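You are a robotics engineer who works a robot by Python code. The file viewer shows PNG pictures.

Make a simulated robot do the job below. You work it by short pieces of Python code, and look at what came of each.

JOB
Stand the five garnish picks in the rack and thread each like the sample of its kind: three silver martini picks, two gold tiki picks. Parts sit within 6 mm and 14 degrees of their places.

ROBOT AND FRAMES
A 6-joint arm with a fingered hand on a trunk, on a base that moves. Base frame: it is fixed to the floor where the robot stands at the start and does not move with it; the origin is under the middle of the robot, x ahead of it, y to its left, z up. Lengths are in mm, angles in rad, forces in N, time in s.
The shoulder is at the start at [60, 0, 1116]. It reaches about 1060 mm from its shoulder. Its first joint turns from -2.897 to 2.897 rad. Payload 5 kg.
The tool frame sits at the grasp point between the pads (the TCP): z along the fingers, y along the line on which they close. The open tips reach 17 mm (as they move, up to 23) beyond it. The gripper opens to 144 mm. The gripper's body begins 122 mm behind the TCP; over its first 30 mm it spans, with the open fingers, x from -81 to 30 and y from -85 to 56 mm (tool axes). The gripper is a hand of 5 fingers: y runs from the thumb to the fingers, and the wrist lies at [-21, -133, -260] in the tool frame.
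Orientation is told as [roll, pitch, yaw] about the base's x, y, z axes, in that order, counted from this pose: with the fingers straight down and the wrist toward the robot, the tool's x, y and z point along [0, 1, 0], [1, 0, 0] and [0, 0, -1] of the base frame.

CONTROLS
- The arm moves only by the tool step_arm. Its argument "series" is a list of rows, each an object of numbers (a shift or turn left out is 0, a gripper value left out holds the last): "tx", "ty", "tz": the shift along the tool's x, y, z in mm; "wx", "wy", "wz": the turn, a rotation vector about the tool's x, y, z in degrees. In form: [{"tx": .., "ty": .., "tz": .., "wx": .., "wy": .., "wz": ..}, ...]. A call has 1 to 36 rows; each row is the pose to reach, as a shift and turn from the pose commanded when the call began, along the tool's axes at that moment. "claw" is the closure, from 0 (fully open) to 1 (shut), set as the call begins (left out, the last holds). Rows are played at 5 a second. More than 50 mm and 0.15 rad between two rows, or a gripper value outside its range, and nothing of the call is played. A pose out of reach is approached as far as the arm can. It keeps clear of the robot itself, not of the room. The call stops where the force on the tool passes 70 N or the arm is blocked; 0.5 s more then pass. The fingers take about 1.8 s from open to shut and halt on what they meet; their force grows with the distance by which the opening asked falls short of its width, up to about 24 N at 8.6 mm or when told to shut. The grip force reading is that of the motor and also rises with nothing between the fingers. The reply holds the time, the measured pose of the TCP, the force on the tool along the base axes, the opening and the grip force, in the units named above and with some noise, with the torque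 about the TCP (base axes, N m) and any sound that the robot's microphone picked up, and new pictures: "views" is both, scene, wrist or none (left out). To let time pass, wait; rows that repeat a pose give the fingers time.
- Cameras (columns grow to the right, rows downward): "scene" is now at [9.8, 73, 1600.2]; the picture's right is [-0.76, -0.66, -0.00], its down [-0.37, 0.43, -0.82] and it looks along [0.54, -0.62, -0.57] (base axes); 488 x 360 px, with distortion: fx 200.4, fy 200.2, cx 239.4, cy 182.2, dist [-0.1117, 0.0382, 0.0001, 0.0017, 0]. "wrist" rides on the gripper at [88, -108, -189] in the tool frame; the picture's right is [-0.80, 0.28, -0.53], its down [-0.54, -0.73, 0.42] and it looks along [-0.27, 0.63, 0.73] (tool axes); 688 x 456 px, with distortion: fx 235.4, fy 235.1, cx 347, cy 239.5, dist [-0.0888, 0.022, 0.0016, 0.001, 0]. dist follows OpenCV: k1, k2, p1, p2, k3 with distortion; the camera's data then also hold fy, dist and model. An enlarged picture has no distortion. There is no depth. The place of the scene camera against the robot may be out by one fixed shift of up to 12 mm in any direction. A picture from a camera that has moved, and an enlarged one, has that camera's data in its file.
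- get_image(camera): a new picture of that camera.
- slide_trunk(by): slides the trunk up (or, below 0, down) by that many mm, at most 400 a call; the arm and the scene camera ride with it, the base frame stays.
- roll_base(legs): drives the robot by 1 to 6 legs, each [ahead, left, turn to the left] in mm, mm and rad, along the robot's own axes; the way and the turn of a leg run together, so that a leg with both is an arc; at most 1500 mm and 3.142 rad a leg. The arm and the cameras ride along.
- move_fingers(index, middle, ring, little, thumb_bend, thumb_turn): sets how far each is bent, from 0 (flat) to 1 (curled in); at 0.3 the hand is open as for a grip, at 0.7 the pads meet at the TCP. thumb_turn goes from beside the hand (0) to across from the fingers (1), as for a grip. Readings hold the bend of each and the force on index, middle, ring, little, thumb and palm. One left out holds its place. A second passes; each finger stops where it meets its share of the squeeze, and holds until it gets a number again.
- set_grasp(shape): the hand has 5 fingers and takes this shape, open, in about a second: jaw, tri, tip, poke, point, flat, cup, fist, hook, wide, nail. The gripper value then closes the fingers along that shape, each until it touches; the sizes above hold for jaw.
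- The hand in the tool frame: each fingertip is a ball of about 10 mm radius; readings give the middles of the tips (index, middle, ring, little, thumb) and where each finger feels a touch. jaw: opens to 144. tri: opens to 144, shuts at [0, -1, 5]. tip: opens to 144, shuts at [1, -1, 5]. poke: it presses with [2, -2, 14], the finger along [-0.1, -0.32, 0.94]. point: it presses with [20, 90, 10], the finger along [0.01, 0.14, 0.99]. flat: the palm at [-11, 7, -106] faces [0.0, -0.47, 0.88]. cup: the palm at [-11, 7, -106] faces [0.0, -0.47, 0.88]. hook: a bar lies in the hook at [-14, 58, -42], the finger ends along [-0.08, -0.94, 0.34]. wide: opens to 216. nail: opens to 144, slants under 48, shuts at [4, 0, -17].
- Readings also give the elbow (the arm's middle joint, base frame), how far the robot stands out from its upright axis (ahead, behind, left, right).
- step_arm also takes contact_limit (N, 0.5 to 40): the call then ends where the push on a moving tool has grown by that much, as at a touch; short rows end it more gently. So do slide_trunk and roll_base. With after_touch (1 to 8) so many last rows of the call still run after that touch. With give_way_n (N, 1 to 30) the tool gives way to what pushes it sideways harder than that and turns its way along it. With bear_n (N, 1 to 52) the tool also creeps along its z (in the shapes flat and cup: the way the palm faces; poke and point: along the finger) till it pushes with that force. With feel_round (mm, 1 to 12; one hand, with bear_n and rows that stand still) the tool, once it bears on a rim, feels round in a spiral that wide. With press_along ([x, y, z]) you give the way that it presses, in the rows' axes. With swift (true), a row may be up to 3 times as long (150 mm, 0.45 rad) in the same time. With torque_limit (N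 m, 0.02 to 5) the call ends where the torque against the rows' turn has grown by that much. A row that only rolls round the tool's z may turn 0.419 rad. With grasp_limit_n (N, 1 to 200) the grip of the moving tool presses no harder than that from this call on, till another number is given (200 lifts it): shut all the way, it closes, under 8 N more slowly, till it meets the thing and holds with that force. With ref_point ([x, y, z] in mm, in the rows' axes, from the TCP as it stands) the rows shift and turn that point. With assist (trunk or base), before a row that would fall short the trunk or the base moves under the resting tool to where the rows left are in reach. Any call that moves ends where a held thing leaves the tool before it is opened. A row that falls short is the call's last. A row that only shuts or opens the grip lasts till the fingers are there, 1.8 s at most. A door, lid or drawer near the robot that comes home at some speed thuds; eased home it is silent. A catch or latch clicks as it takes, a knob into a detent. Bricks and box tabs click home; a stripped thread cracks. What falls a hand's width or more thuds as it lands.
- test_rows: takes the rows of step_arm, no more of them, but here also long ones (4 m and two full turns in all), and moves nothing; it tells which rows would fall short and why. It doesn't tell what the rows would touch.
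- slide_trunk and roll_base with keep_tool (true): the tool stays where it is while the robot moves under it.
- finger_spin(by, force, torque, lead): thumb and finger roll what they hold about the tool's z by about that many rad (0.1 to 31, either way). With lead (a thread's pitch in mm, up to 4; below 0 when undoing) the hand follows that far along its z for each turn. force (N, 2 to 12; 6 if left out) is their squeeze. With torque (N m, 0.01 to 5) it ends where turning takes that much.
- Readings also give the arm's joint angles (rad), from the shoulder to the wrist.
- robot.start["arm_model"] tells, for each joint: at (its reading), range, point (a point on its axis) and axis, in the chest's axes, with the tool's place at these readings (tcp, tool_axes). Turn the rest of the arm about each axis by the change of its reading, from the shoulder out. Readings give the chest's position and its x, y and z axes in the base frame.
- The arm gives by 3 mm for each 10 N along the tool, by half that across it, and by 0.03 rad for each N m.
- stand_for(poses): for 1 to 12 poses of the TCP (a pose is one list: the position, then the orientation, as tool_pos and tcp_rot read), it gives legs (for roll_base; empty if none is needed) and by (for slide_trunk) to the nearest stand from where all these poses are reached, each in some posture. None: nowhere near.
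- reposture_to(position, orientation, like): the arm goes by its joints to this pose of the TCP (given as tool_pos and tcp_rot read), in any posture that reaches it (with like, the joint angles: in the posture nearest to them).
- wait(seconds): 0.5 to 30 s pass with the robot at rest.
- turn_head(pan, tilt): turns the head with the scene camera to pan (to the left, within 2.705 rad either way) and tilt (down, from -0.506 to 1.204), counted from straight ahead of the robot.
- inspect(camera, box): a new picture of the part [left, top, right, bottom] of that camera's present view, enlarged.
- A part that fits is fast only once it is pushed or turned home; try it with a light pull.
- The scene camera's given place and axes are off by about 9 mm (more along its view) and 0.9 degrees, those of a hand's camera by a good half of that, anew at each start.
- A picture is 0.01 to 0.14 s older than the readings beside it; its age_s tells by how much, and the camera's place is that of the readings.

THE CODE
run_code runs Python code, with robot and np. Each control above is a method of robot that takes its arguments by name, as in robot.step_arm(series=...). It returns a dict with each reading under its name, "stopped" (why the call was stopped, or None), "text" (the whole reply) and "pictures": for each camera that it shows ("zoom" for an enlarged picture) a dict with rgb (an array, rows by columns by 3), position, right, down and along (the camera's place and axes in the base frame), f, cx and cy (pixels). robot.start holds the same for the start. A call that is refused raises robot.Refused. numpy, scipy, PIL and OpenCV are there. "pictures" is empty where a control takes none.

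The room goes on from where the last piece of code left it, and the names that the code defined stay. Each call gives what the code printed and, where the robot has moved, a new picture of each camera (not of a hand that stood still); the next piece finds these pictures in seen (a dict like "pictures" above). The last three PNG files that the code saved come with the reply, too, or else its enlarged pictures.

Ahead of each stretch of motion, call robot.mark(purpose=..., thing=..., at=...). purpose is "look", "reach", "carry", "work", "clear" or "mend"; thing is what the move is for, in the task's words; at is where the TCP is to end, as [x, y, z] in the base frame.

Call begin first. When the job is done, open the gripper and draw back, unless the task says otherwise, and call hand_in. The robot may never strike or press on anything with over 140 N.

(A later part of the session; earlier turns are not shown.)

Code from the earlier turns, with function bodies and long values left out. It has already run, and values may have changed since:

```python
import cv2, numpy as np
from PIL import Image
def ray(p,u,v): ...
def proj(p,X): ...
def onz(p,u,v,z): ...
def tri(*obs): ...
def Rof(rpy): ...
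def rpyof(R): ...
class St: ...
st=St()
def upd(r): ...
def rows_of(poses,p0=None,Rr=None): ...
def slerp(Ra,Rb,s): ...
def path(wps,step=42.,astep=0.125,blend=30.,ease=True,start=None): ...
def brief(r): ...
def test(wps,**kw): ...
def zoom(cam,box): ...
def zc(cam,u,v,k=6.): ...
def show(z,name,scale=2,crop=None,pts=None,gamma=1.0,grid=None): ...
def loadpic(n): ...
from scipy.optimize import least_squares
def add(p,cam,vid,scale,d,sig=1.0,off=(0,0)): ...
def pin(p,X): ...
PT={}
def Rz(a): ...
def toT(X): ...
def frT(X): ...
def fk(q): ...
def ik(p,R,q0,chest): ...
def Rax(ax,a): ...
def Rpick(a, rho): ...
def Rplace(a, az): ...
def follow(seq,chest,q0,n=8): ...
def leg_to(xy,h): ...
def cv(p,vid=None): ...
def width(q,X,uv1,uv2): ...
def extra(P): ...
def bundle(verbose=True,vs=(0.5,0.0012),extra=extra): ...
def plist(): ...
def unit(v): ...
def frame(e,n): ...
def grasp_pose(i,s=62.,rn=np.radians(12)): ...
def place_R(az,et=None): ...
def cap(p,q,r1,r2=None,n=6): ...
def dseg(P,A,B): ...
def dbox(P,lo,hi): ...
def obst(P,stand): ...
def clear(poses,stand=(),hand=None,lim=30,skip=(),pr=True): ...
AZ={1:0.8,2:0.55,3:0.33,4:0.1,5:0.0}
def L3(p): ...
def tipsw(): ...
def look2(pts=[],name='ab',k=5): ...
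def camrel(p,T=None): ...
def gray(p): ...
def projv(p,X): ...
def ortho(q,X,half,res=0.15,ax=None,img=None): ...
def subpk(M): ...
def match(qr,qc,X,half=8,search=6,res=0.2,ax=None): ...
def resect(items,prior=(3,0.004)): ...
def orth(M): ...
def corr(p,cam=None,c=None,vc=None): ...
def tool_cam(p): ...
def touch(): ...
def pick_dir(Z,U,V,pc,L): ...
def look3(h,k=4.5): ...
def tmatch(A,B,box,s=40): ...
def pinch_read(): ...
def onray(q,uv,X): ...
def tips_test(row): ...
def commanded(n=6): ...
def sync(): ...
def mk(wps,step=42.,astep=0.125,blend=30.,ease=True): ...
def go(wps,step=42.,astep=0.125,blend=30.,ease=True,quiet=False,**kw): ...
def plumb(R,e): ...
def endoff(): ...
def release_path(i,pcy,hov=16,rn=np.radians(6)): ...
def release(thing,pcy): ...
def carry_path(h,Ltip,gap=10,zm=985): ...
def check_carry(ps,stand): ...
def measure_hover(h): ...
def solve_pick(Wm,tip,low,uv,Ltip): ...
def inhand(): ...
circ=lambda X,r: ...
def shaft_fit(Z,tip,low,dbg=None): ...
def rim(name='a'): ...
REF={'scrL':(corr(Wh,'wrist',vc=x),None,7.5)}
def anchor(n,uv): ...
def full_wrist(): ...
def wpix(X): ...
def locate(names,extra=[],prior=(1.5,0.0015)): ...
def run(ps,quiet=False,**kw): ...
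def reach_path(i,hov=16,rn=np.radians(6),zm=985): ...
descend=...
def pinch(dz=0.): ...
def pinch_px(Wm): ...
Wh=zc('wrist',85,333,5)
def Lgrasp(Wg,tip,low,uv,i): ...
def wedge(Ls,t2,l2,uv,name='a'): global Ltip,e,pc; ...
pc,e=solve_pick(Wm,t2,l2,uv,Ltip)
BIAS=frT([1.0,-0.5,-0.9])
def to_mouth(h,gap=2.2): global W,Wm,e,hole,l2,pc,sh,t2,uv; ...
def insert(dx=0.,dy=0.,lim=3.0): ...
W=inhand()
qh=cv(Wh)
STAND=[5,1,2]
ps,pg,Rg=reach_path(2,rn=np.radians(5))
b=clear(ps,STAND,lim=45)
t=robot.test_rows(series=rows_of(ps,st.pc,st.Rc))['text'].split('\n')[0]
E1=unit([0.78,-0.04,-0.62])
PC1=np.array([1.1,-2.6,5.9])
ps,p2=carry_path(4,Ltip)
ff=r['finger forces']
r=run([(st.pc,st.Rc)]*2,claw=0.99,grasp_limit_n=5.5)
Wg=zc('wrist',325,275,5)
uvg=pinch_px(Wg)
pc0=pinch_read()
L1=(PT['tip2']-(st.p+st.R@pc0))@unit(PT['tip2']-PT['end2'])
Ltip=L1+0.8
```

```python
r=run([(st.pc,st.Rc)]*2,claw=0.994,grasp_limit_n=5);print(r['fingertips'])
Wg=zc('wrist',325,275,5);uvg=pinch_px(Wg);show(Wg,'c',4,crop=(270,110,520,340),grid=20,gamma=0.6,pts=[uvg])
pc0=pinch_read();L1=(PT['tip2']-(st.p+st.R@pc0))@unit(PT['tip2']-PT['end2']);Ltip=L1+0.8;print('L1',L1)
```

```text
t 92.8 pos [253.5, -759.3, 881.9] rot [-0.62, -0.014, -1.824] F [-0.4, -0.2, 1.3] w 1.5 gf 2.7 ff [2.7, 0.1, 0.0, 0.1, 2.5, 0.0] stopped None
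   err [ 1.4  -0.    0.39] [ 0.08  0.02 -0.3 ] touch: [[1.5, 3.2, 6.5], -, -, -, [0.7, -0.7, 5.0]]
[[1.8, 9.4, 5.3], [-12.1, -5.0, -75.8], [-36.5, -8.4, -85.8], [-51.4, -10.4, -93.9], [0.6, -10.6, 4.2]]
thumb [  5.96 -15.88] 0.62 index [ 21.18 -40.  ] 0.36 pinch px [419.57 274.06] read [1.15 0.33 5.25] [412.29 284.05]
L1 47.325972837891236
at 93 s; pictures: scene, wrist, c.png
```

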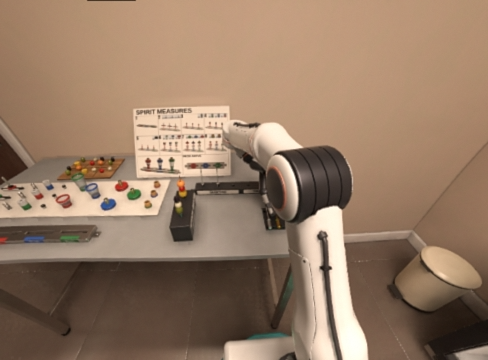

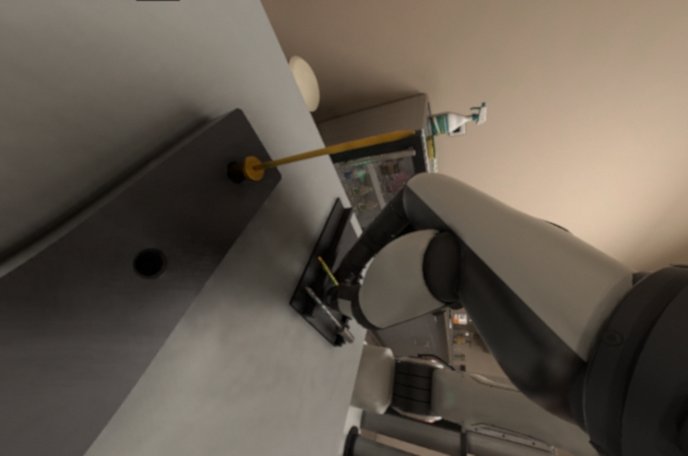

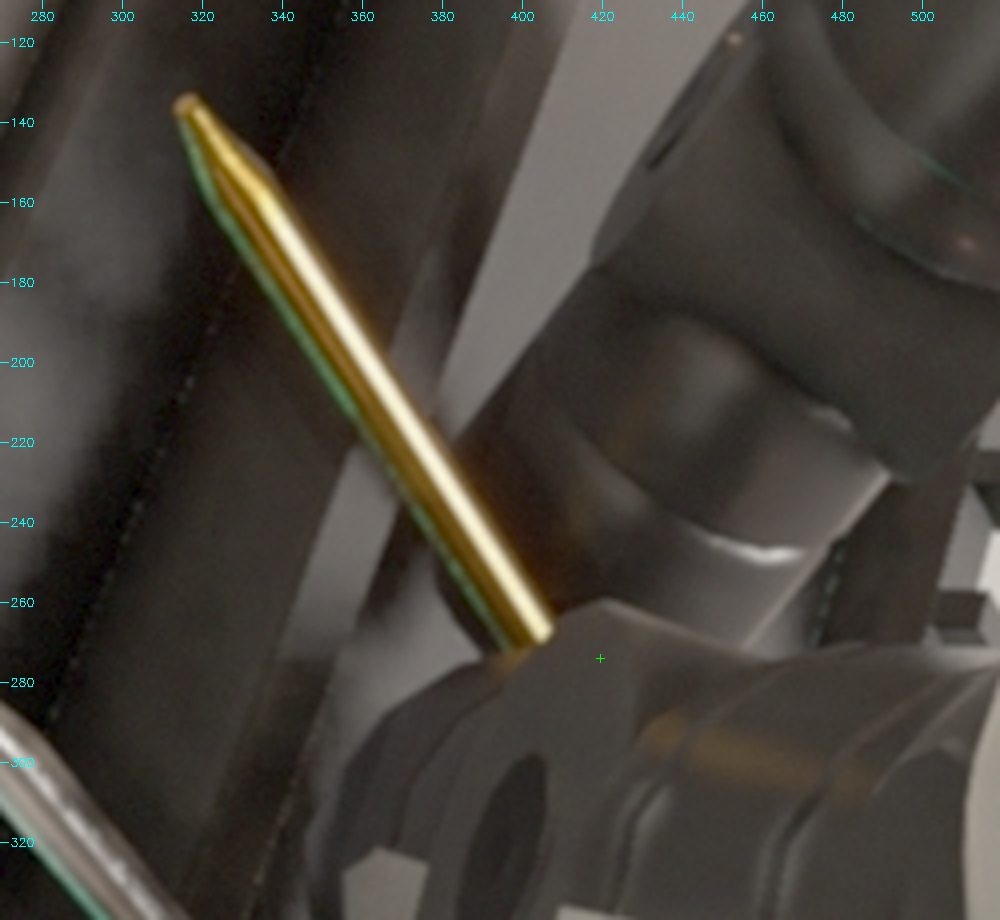

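```python
r=run([(st.pc,st.Rc)]*2,grasp_limit_n=7.5);print(r['fingertips'])
Wg=zc('wrist',325,275,5);uvg=pinch_px(Wg);show(Wg,'c',4,crop=(270,110,520,340),grid=20,gamma=0.6,pts=[uvg])
pc0=pinch_read();L1=(PT['tip2']-(st.p+st.R@pc0))@unit(PT['tip2']-PT['end2']);Ltip=L1+0.8;print('L1',L1)
```

```text
t 93.5 pos [253.5, -759.2, 881.9] rot [-0.62, -0.014, -1.824] F [-0.2, 1.2, 0.8] w 1.7 gf 3.2 ff [2.8, 0.0, 0.0, 0.0, 2.9, 0.0] stopped None
   err [1.38 0.09 0.39] [ 0.08  0.02 -0.3 ] touch: [[2.2, 2.5, 6.1], -, -, -, [0.3, -1.4, 4.8]]
[[1.9, 10.0, 6.2], [-11.2, -5.2, -75.8], [-36.3, -7.5, -85.5], [-52.3, -10.0, -95.6], [0.6, -10.6, 4.2]]
thumb [  5.85 -17.58] 0.61 index [ 21.01 -40.  ] 0.36 pinch px [419.43 273.21] read [1.25 0.13 5.32] [411.43 284.72]
L1 47.30280733602295
at 94 s; pictures: scene, wrist, c.png
```

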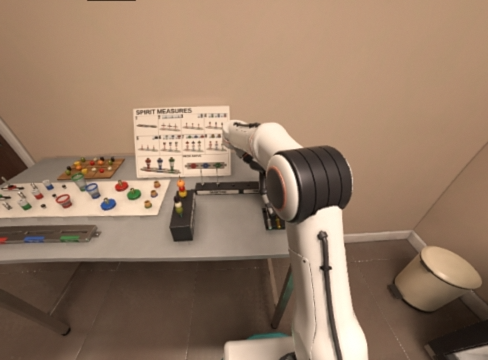

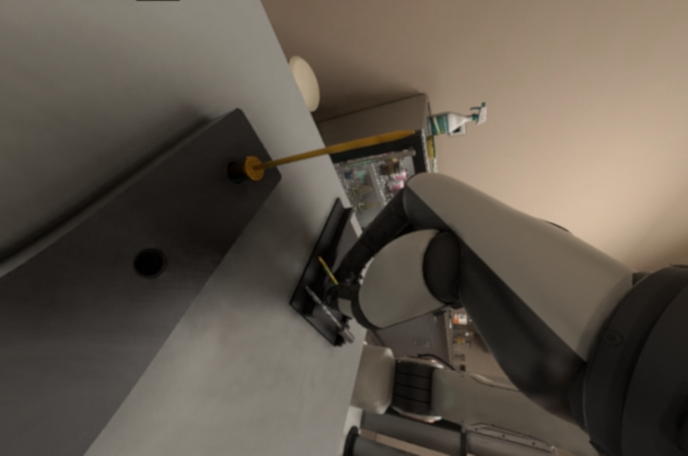

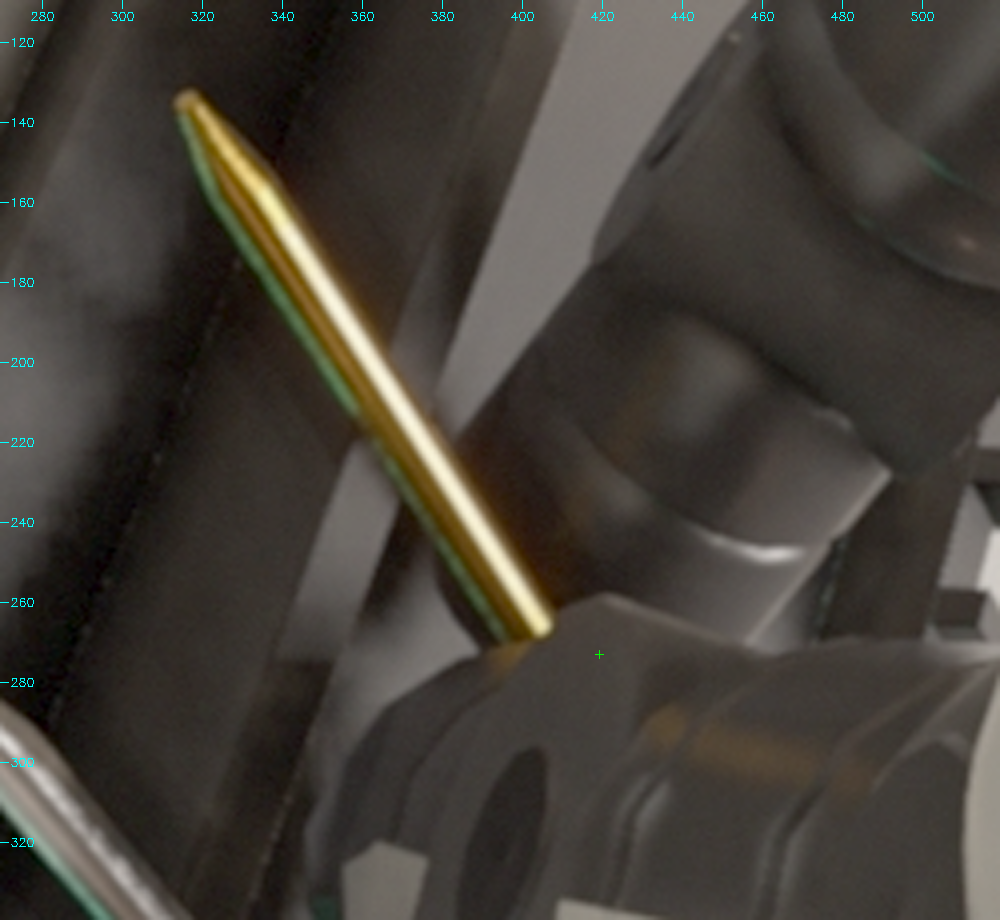

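```python
R2=place_R(AZ[4],E1);p2=PT['h4']+[0,0,112-Ltip+10]-R2@PC1
robot.mark(purpose='carry',thing='gold tiki pick',at=L3(p2-[0,0,29]))
r=run([(st.pc+[0,0,d],st.Rc) for d in (5,15,26)],grasp_limit_n=5.5);print(r['fingertips'])
Wm=zc('wrist',325,275,5);uv=pinch_px(Wm);show(Wm,'a',2,grid=50,gamma=0.6,pts=[uv])
```

```text
t 94.6 pos [252.5, -759.2, 906.9] rot [-0.618, -0.016, -1.822] F [-0.5, -0.7, -0.3] w 1.7 gf 3.3 ff [2.7, 0.0, 0.0, 0.0, 2.7, 0.0] stopped None
   err [ 0.41 -0.11 -0.61] [-0.05 -0.07 -0.19] touch: [[2.0, 1.3, 4.7], -, -, -, [1.3, -0.9, 5.2]]
[[1.9, 10.0, 6.2], [-11.2, -5.2, -75.8], [-34.4, -7.5, -86.8], [-50.9, -9.6, -94.5], [0.6, -10.6, 4.2]]
thumb [  5.11 -16.29] 0.72 index [ 21.17 -40.  ] 0.36 pinch px [419.14 273.85] read [ 1.45 -0.05  5.08] [411.02 284.65]
at 95 s; pictures: scene, wrist, a.png
```

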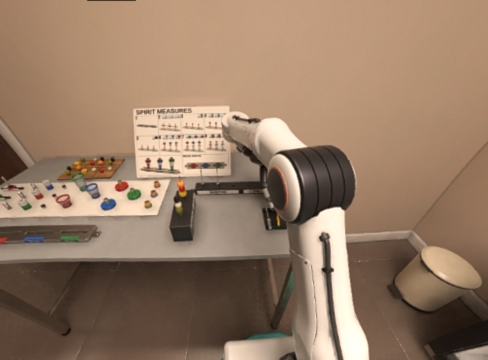

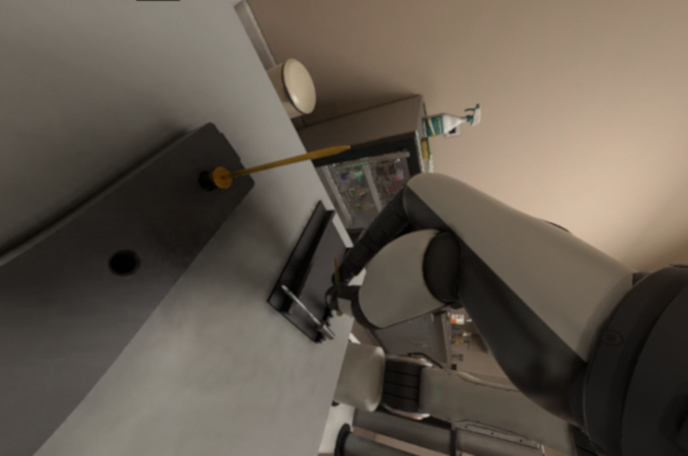

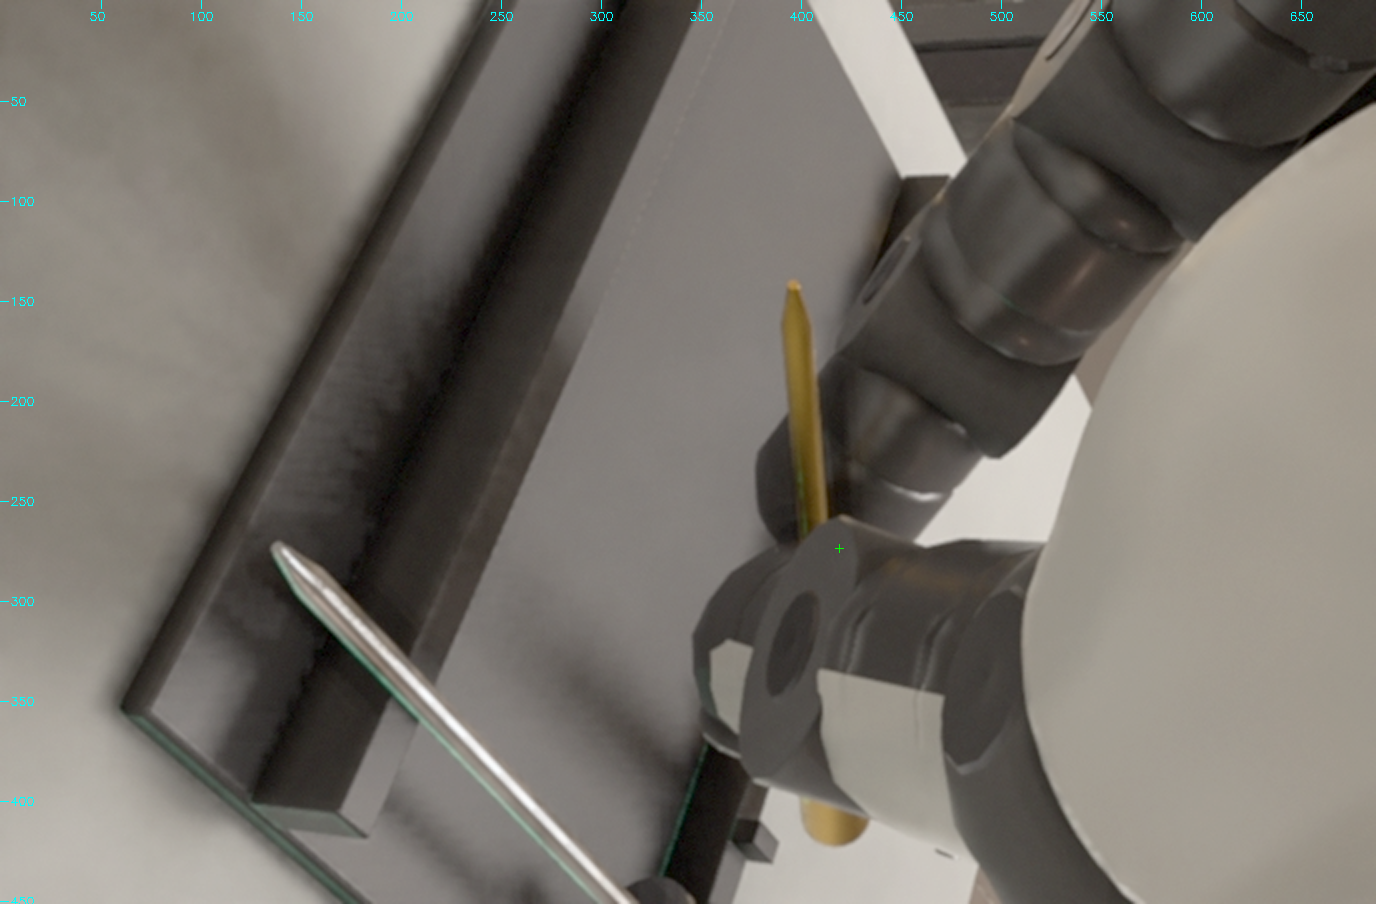

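```python
def pick_two(Z,tip,endc,X0):
    """pick from its tip and end-centre pixels; X0: rough pinch in tool frame (gives the depth)"""
    q=tool_cam(Z);o,d1=ray(q,*tip);_,d2=ray(q,*endc)
    def f(x):
        T=o+d1*x[0];E=o+d2*x[1];e=unit(T-E);v=X0-T;return np.r_[np.linalg.norm(T-E)-111,(v-e*(e@v))*0.5]
    s=least_squares(f,[190,290]);T=o+d1*s.x[0];E=o+d2*s.x[1];e=unit(T-E);L=(T-X0)@e;pc=T-e*L
    print('pc',pc,'res',s.fun,'e',e,'a',np.degrees(np.arctan2(-e[2],e[0])),'L',L);return pc,e,L
pc,e,Ltip=pick_two(Wm,(396.5,142.5),(417.5,405),pinch_read())
print('end',toT(st.p+st.R@(pc-e*(112-Ltip))),'at rail',toT(st.p+st.R@(pc-e*(112-Ltip-9))),'dir',toT(st.R@e))
```

```text
pc [ 1.95 -0.3   5.42] res [ 0.   -0.25  0.13 -0.17] e [ 0.57 -0.   -0.82] a 55.33640757347048 L 50.53204945607417
end [ 342.48 -689.36  880.4 ] at rail [ 350.93 -689.69  883.47] dir [ 0.94 -0.04  0.34]
at 95 s; pictures: none, as the robot has not moved
```

```python
E1s,PC1s=E1,PC1
E1,PC1=e.copy(),pc.copy()
R2=place_R(0.05,E1);p2=PT['h4']+[0,0,112-Ltip+10]-R2@PC1-BIAS
pm=0.7*st.pc+0.3*p2;pm[2]=968;pn=0.12*st.pc+0.88*p2;pn[2]=p2[2]+14
ps=mk([(st.pc+[0,0,32],slerp(st.Rc,R2,0.22)),(pm,slerp(st.Rc,R2,0.6)),(pn,slerp(st.Rc,R2,0.96)),(p2,R2)],step=30,astep=0.11,blend=25)
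check_carry(ps,STAND);b=clear(ps,STAND,lim=45,pr=False);t=robot.test_rows(series=rows_of(ps,st.pc,st.Rc))['text']
if t.startswith('every') and min(v[0] for v in b.values())>12:
    r=run(ps);print(r['fingertips'],r['joint angles'])
    Wm=zc('wrist',335,290,5);LOC=['h3','cBlue','cGreen'];sh=locate(LOC);hole=PT['h4']-sh(PT['h4'])
    show(Wm,'a',3,crop=(220,30,560,400),grid=20,gamma=0.55,pts=[pin(tool_cam(Wm),pc+e*s) for s in (Ltip,0,Ltip-111)]+[pin(cv(Wm),X) for X in circ(hole,6)])
```

```text
clear {'table': (39, 'index'), 'pick5': (27, 'index')}
   clear {'table': (33, 'pick'), 'rack': (10, 'pick')}
13 every row is in reach
t 97.7 pos [410.9, -710.0, 959.0] rot [0.607, 0.0, -1.833] F [0.1, 0.3, 0.5] w 1.2 gf 2.3 ff [3.2, 0.0, 0.1, 0.1, 3.2, 0.0] stopped None
   err [-0.03  0.37 -1.12] [-0.09 -0.09 -0.09] touch: [[2.5, 1.8, 5.4], -, -, -, [0.9, -1.3, 4.9]]
[[1.9, 10.0, 6.2], [-11.9, -3.0, -80.4], [-37.1, -6.0, -89.9], [-51.1, -8.7, -98.2], [0.6, -10.6, 4.2]] [-0.469, 0.129, 0.0, 1.747, -1.346, 1.531, 2.142]
   h3 0.89 [3.07 2.37]   cGreen 0.86 [2.92 3.74]
   shift at tcp [ 0.8  -0.33  0.22] rot [-0.   -0.02 -0.03] res [ 0.01  0.06 -0.02 -0.07]
at 98 s; pictures: scene, wrist, a.png
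```

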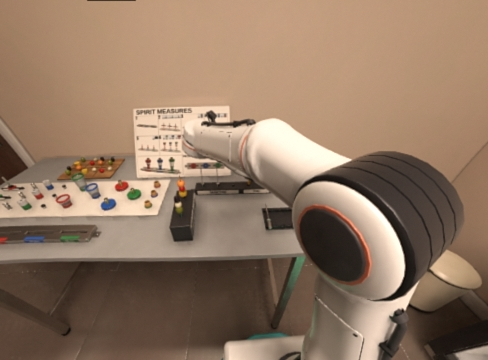

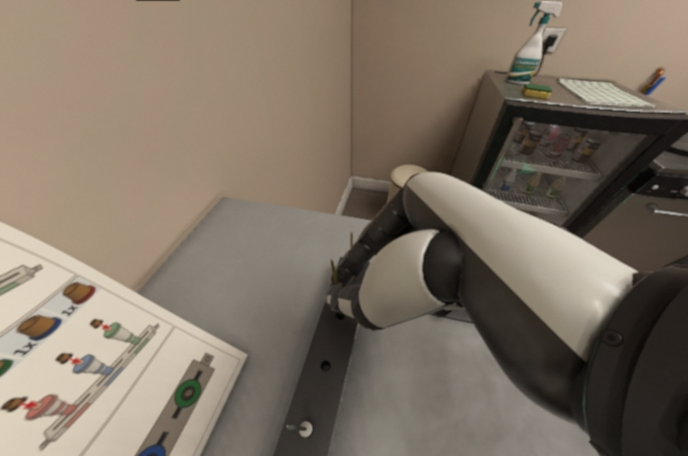

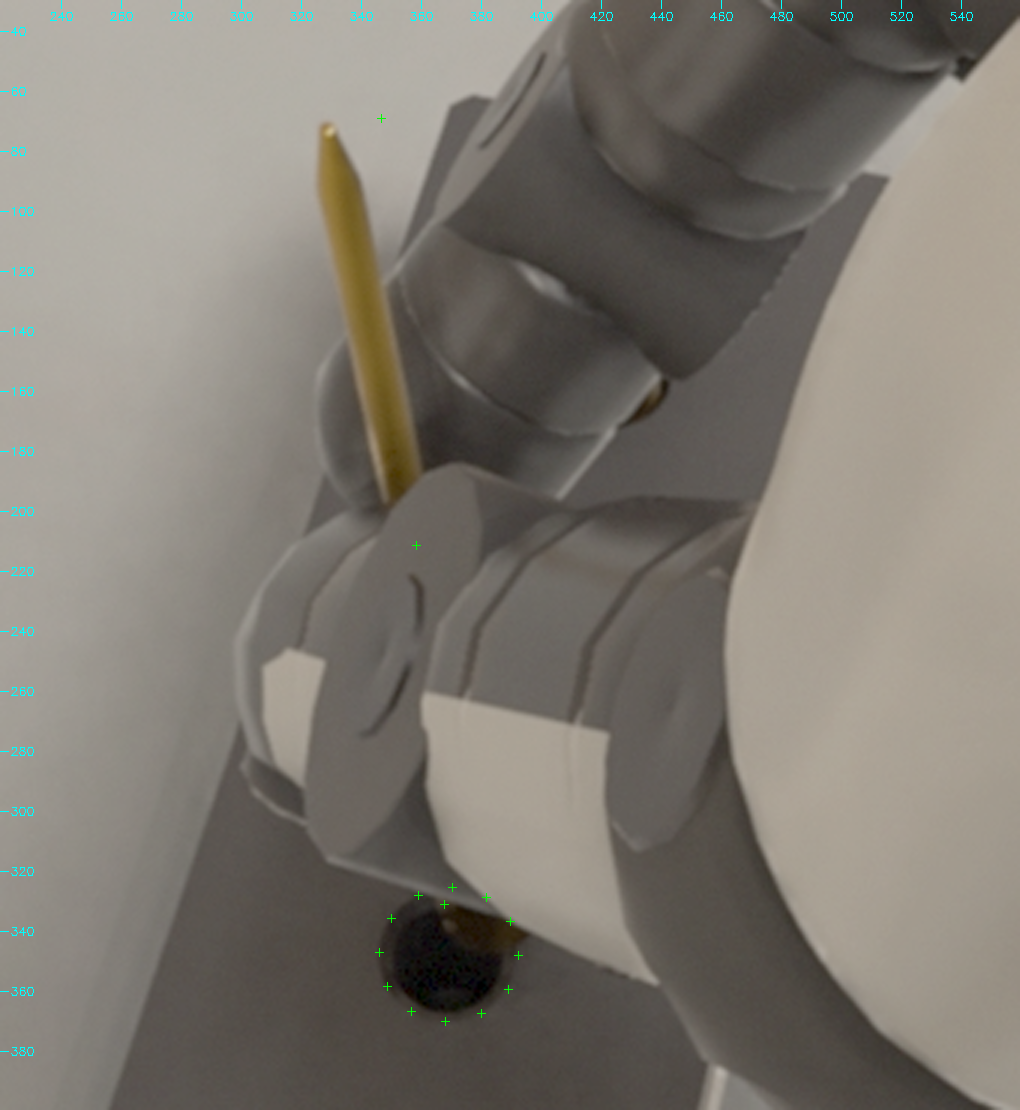

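```python
pc,e,Ltip=pick_two(Wm,(329,73),(382.3,329.5),pinch_read());print(endoff(),np.degrees(toT(st.R@e)[:2]))
BIAS=frT([0.9,-0.2,-1.0])
def mouth2(h,gap=2.2):
    global sh,hole,W
    Rv=plumb(st.R,e);Rv_c=Rv@st.R.T@st.Rc;pv=PT[f'h{h}']+[0,0,gap]-Rv@(pc-e*(112-Ltip))-BIAS
    r=run([(st.pc*0.4+pv*0.6+[0,0,1],slerp(st.Rc,Rv_c,0.85)),(pv+[0,0,1],Rv_c),(pv,Rv_c)])
    W=zc('wrist',335,290,5);tp=pin(tool_cam(Wm),pc+e*Ltip);print('tip moved',tmatch(Wm,W,(int(tp[0])-10,int(tp[1])-8,int(tp[0])+18,int(tp[1])+28),s=25))
    sh=locate(LOC);hole=PT[f'h{h}']-sh(PT[f'h{h}']);print('end off',endoff(),'true-cmd',toT(sh(st.p)+st.p-st.pc))
    u,v=pin(cv(W),hole);endw=st.p+st.R@(pc-e*(111-Ltip));im=np.clip(W['rgb']*2.,0,255).astype(np.uint8)
    Image.fromarray(np.hstack([show(im,None,6,crop=(u-50,v-50,u+50,v+50),grid=10,gamma=0.6,pts=P) for P in ([pin(cv(W),X) for X in circ(hole,6)],[pin(cv(W),X) for X in circ(endw,4.5)])])).save('a.png')
mouth2(4)
```

```text
pc [ 1.94 -0.35  5.55] res [ 0.   -0.23  0.16 -0.19] e [ 0.61 -0.03 -0.79] a 52.11870330564754 L 50.27383132379901
[-3.56 -0.93  9.75] [3.19 1.4 ]
t 98.5 pos [410.8, -710.7, 953.3] rot [0.658, 0.029, -1.827] F [0.2, -0.4, -0.5] w 2.9 gf 3.3 ff [2.4, 0.0, 0.0, 0.1, 2.4, 0.0] stopped None
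   err [0.18 0.08 0.79] [0.04 0.06 0.21] touch: [[2.0, 2.0, 5.2], -, -, -, [1.7, -0.6, 5.0]]
tip moved (array([-2.05, -5.64], dtype=float32), 0.9593615531921387)
   h3 0.9 [-1.45 -1.19]   cGreen 0.86 [-0.9  -0.29]
   shift at tcp [-0.41  0.11  0.03] rot [ 0.01 -0.   -0.04] res [ 0.03  0.07 -0.02 -0.07]
end off [-1.34  0.53  4.01] true-cmd [-0.24  0.19  0.82]
at 99 s; pictures: scene, wrist, a.png
```

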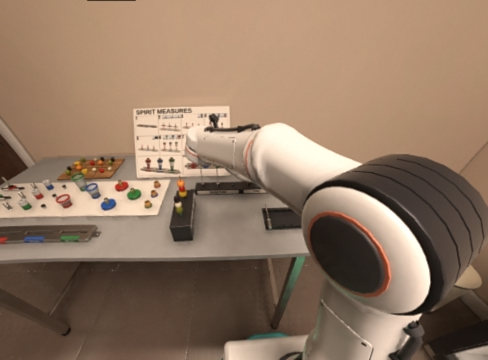

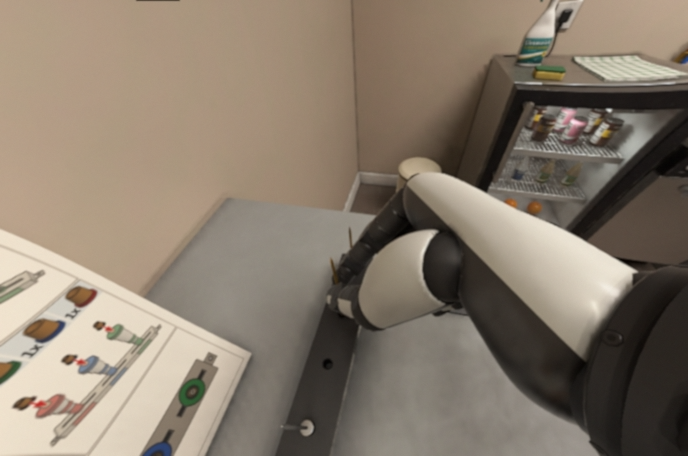

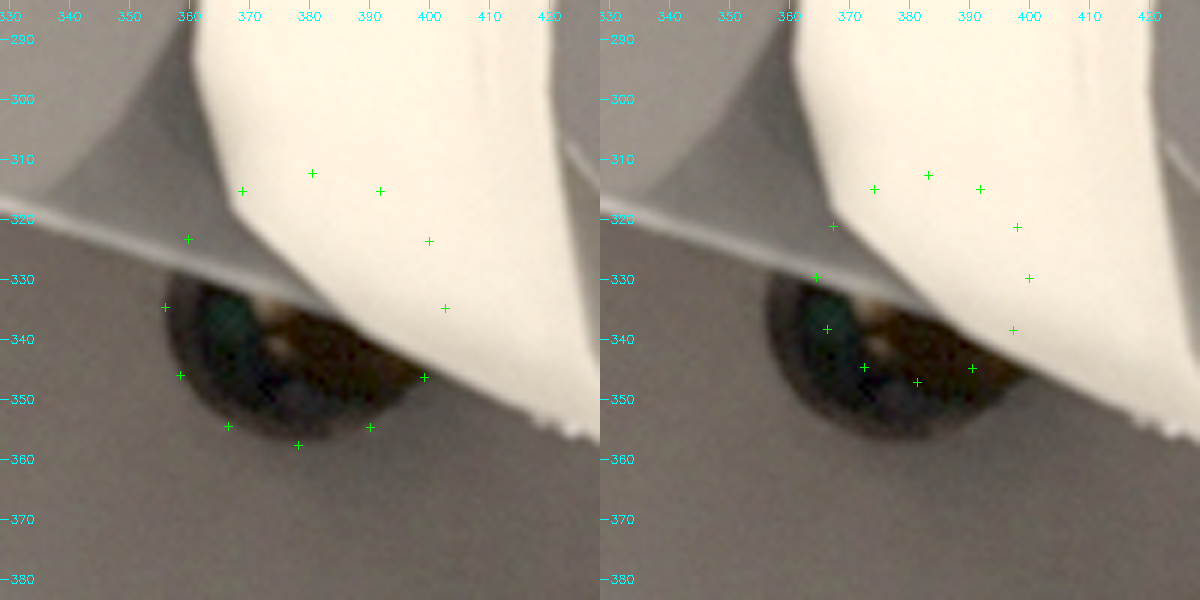

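```python
pc_old,e_old,L_old=pc.copy(),e.copy(),Ltip
W=zc('wrist',335,290,5)
pc,e,Ltip=pick_two(W,(327,67.4),(387,333),pinch_read())
print(endoff(), 'tilt',toT(st.R@e))
u,v=pin(cv(W),hole);endw=st.p+st.R@(pc-e*(111-Ltip));im=np.clip(W['rgb']*2.,0,255).astype(np.uint8)
Image.fromarray(np.hstack([show(im,None,6,crop=(u-50,v-50,u+50,v+50),grid=10,gamma=0.6,pts=P) for P in ([pin(cv(W),X) for X in circ(hole,6)],[pin(cv(W),X) for X in circ(endw,4.5)])])).save('a.png')
show(W,'b',2,gamma=0.7,pts=[pin(tool_cam(W),pc+e*s) for s in (Ltip,Ltip-20,0,-20,-40,Ltip-111)])
```

```text
pc [ 1.87 -0.06  5.25] res [ 0.   -0.25  0.18 -0.2 ] e [ 0.63 -0.01 -0.78] a 50.997643388989964 L 50.157601079235974
[-2.76  1.21  4.1 ] tilt [ 0.02 -0.02  1.  ]
at 99 s; pictures: a.png, b.png
```

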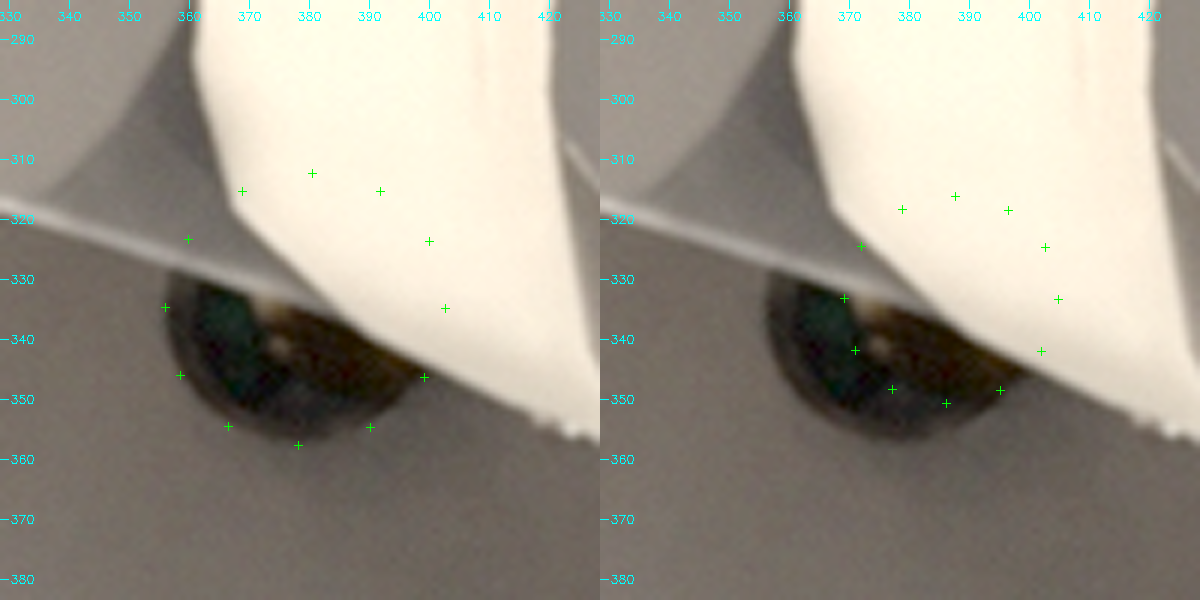

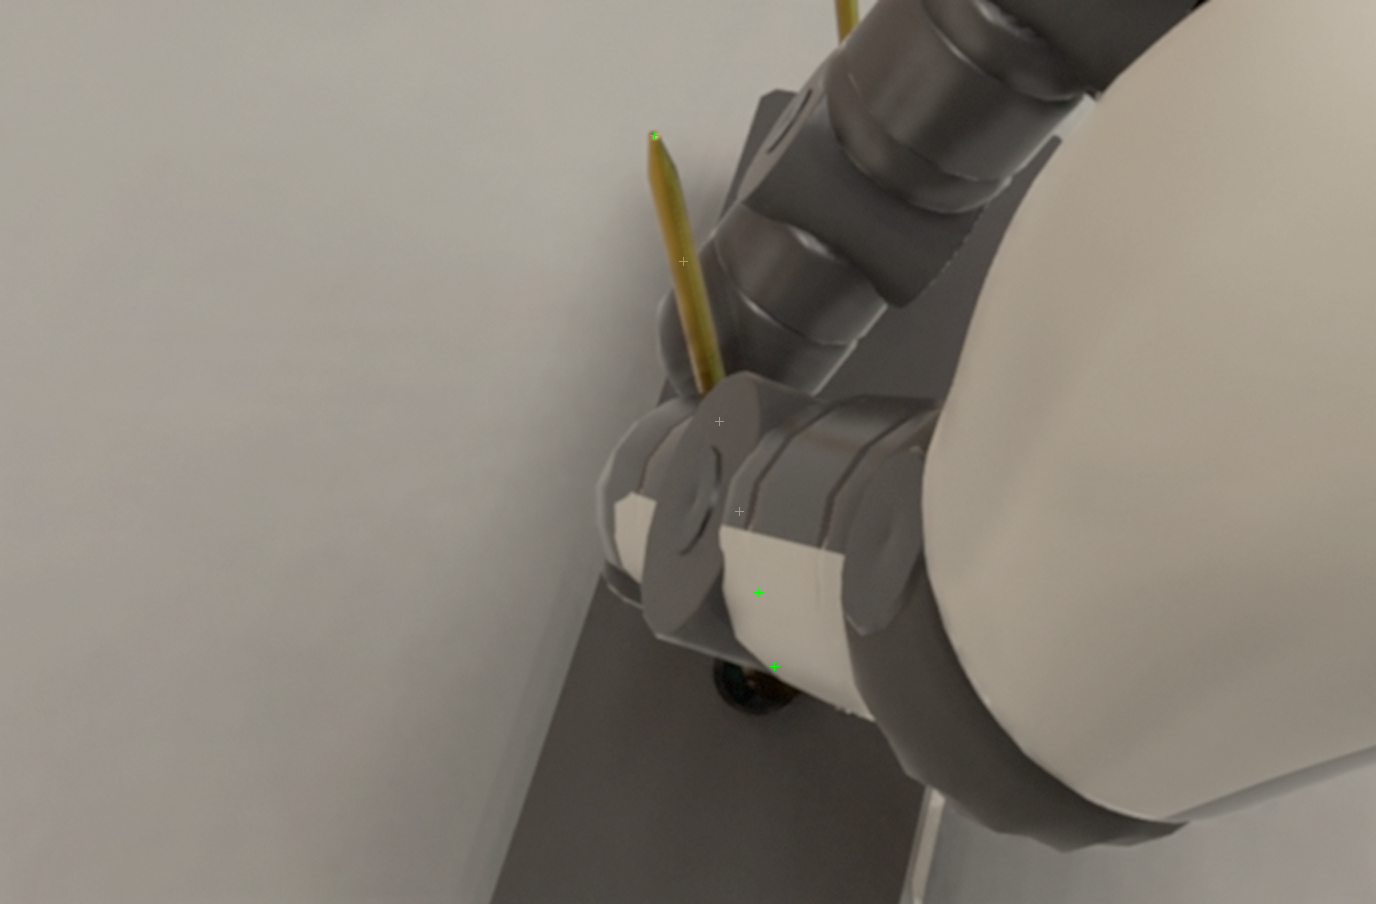

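```python
robot.mark(purpose='carry',thing='gold tiki pick',at=L3(st.pc+frT([2.5,-1.1,-23])))
p1=st.pc+frT([2.3,-1.0,-1.5])
r=run([(st.pc*0.3+p1*0.7+[0,0,0.7],st.Rc),(p1,st.Rc)],contact_limit=3.0)
Wm=W
W=zc('wrist',335,290,5);tp=pin(tool_cam(Wm),pc+e*Ltip);print('tip moved',tmatch(Wm,W,(int(tp[0])-10,int(tp[1])-8,int(tp[0])+18,int(tp[1])+28),s=25))
sh=locate(LOC);hole=PT['h4']-sh(PT['h4']);print('end off',endoff())
u,v=pin(cv(W),hole);endw=st.p+st.R@(pc-e*(111-Ltip));im=np.clip(W['rgb']*2.,0,255).astype(np.uint8)
Image.fromarray(np.hstack([show(im,None,6,crop=(u-50,v-50,u+50,v+50),grid=10,gamma=0.6,pts=P) for P in ([pin(cv(W),X) for X in circ(hole,6)],[pin(cv(W),X) for X in circ(endw,4.5)])])).save('a.png')
```

```text
t 99.3 pos [412.5, -712.9, 950.4] rot [0.657, 0.029, -1.829] F [-0.5, 0.2, 0.2] w 2.9 gf 3.1 ff [2.3, 0.0, 0.0, 0.0, 2.3, 0.0] stopped None
   err [-0.01 -0.73 -0.61] [0.05 0.12 0.1 ] touch: [[1.7, 1.7, 5.2], -, -, -, [0.8, 0.4, 4.9]]
tip moved (array([1.92, 0.03], dtype=float32), 0.9684372544288635)
   h3 0.88 [ 2.62 -3.13]   cGreen 0.86 [ 6.17 -3.42]
   shift at tcp [0.27 0.85 0.78] rot [ 0.01 -0.02 -0.02] res [ 0.03  0.04 -0.04 -0.04]
end off [-0.01  0.15  1.94]
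at 99 s; pictures: scene, wrist, a.png
```

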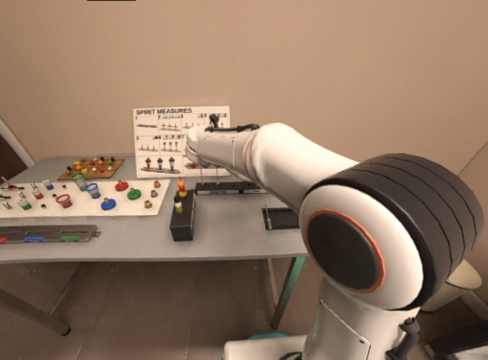

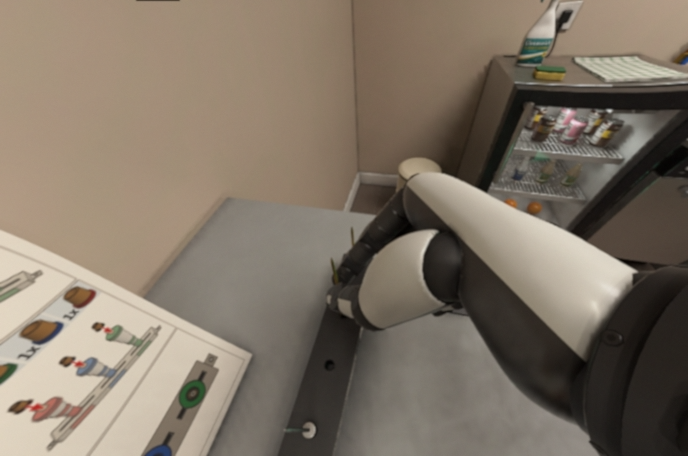

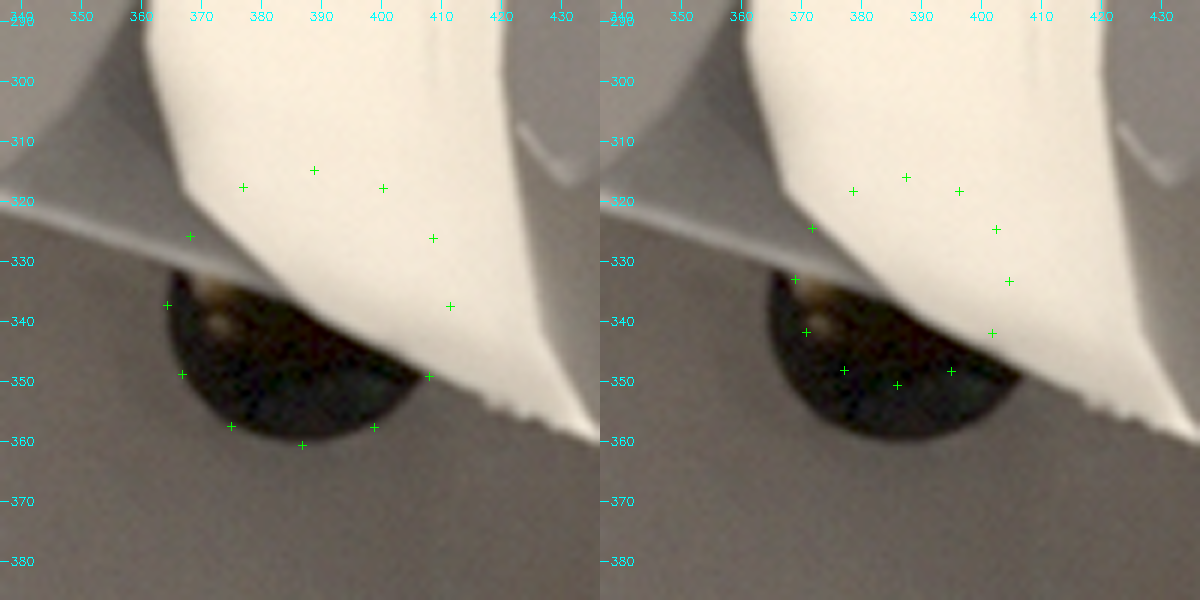

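```python
pc,e,Ltip=pick_two(W,(328.9,67.4),(385,331.7),pinch_read());print(endoff())
o=endoff()
r=insert(-o[0]*0.7,-o[1]*0.7)
W2=zc('wrist',335,290,5);show(W2,'a',2,gamma=0.7,pts=[pin(tool_cam(W2),pc+e*s) for s in (Ltip,0)]+[pin(cv(W2),hole+[0,0,93])])
```

```text
pc [ 1.78 -0.03  5.4 ] res [ 0.   -0.35  0.25 -0.29] e [ 0.62 -0.01 -0.78] a 51.48949322453328 L 50.50978314957723
[ 0.54 -0.01  2.12]
!! stopped in row 9: the force on the tool changed by as much as was asked; the commanded pose now lies on the row's line, as far along as the tool got
t 101.7 pos [412.7, -712.0, 931.5] rot [0.657, 0.029, -1.829] F [-0.5, 1.0, 1.1] w 3.6 gf 3.2 ff [2.2, 0.0, 0.0, 0.0, 3.2, 0.0] stopped stopped in row 9: the force on the tool changed by as much as was asked; the commanded pose now lies on the row's line, as far along as the tool got
end off [  0.55   0.91 -16.78]
at 102 s; pictures: scene, wrist, a.png
```

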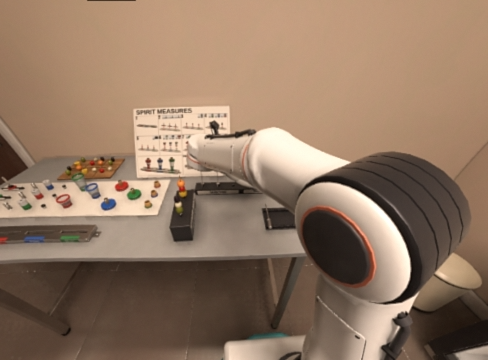

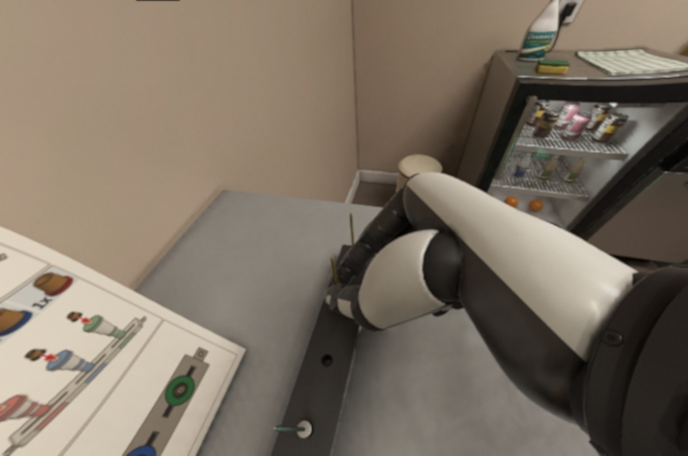

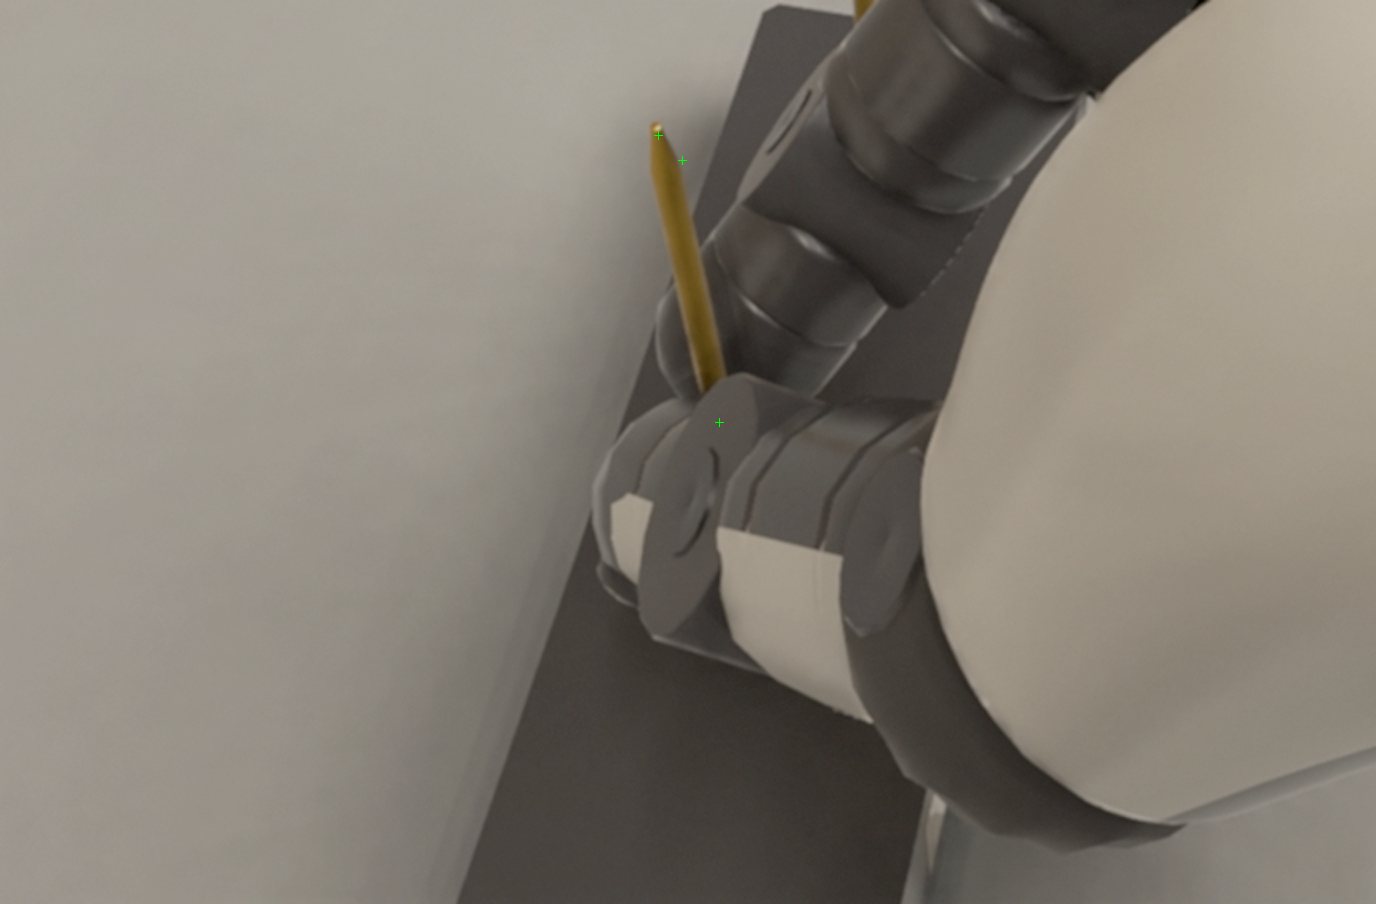

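```python
sh=locate(LOC);hole=PT['h4']-sh(PT['h4']);print('end off',endoff())
W2=zc('wrist',335,265,5)
show(W2,'a',2,gamma=0.7,pts=[pin(cv(W2),PT[h]-sh(PT[h])+[0,0,93]) for h in ('h4','h5')]+[pin(cv(W2),PT[h]-sh(PT[h])+[0,0,96]) for h in ('h4','h5')])
print(st.r['text'][:1500])
```

```text
h3 0.9 [ 0.56 -3.13]   cGreen 0.87 [ 0.11 -2.77]
   shift at tcp [ 0.03  0.48 -0.55] rot [ 0.01 -0.   -0.01] res [-0.01  0.04  0.01 -0.02]
end off [  0.3    0.54 -18.11]
t: 101.7
tool_pos: [412.7, -712.0, 931.5]
tcp_rot: [0.657, 0.029, -1.829]
wrist_force: [-0.5, 1.0, 1.1]
ft_torque: [-0.03, -0.03, -0.01]
grip_width: 3.6
grip_force: 3.2
shape: tip
bend: [0.7, 0.98, 0.99, 1.0, 0.71, 1.0]
finger forces: [2.2, 0.0, 0.0, 0.0, 3.2, 0.0]
fingertips: [[2.2, 9.9, 5.3], [-12.1, -5.6, -76.9], [-36.3, -7.7, -87.1], [-51.5, -9.9, -94.1], [0.6, -10.6, 4.2]]
touch: [[1.7, 2.0, 4.8], -, -, -, [1.0, -1.2, 4.5]]
joint angles: [-0.466, 0.12, 0.0, 1.84, -1.34, 1.41, 2.299]
elbow: [-105.7, -648.0, 1248.1]
joints allow a turn about the tool's z of: [1.745, -1.571]
trunk travel left (down, up): [-311.0, 279.0]
robot x, y, heading: [-241.6, -656.6, -0.198]
stands out: [674.0, 319.0, 319.0, 319.0]
chest position: [-244.1, -655.2, 901.5]
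chest axes: [[0.9794, -0.2018, -0.0007], [0.2018, 0.9794, -0.0009], [0.0008, 0.0007, 1.0]]
head pan, tilt: [-0.052, 0.648]
stopped in row 9: the force on the tool changed by as much as was asked; the commanded pose now lies on the row's line, as far along as the tool got
at 102 s; pictures: a.png
```

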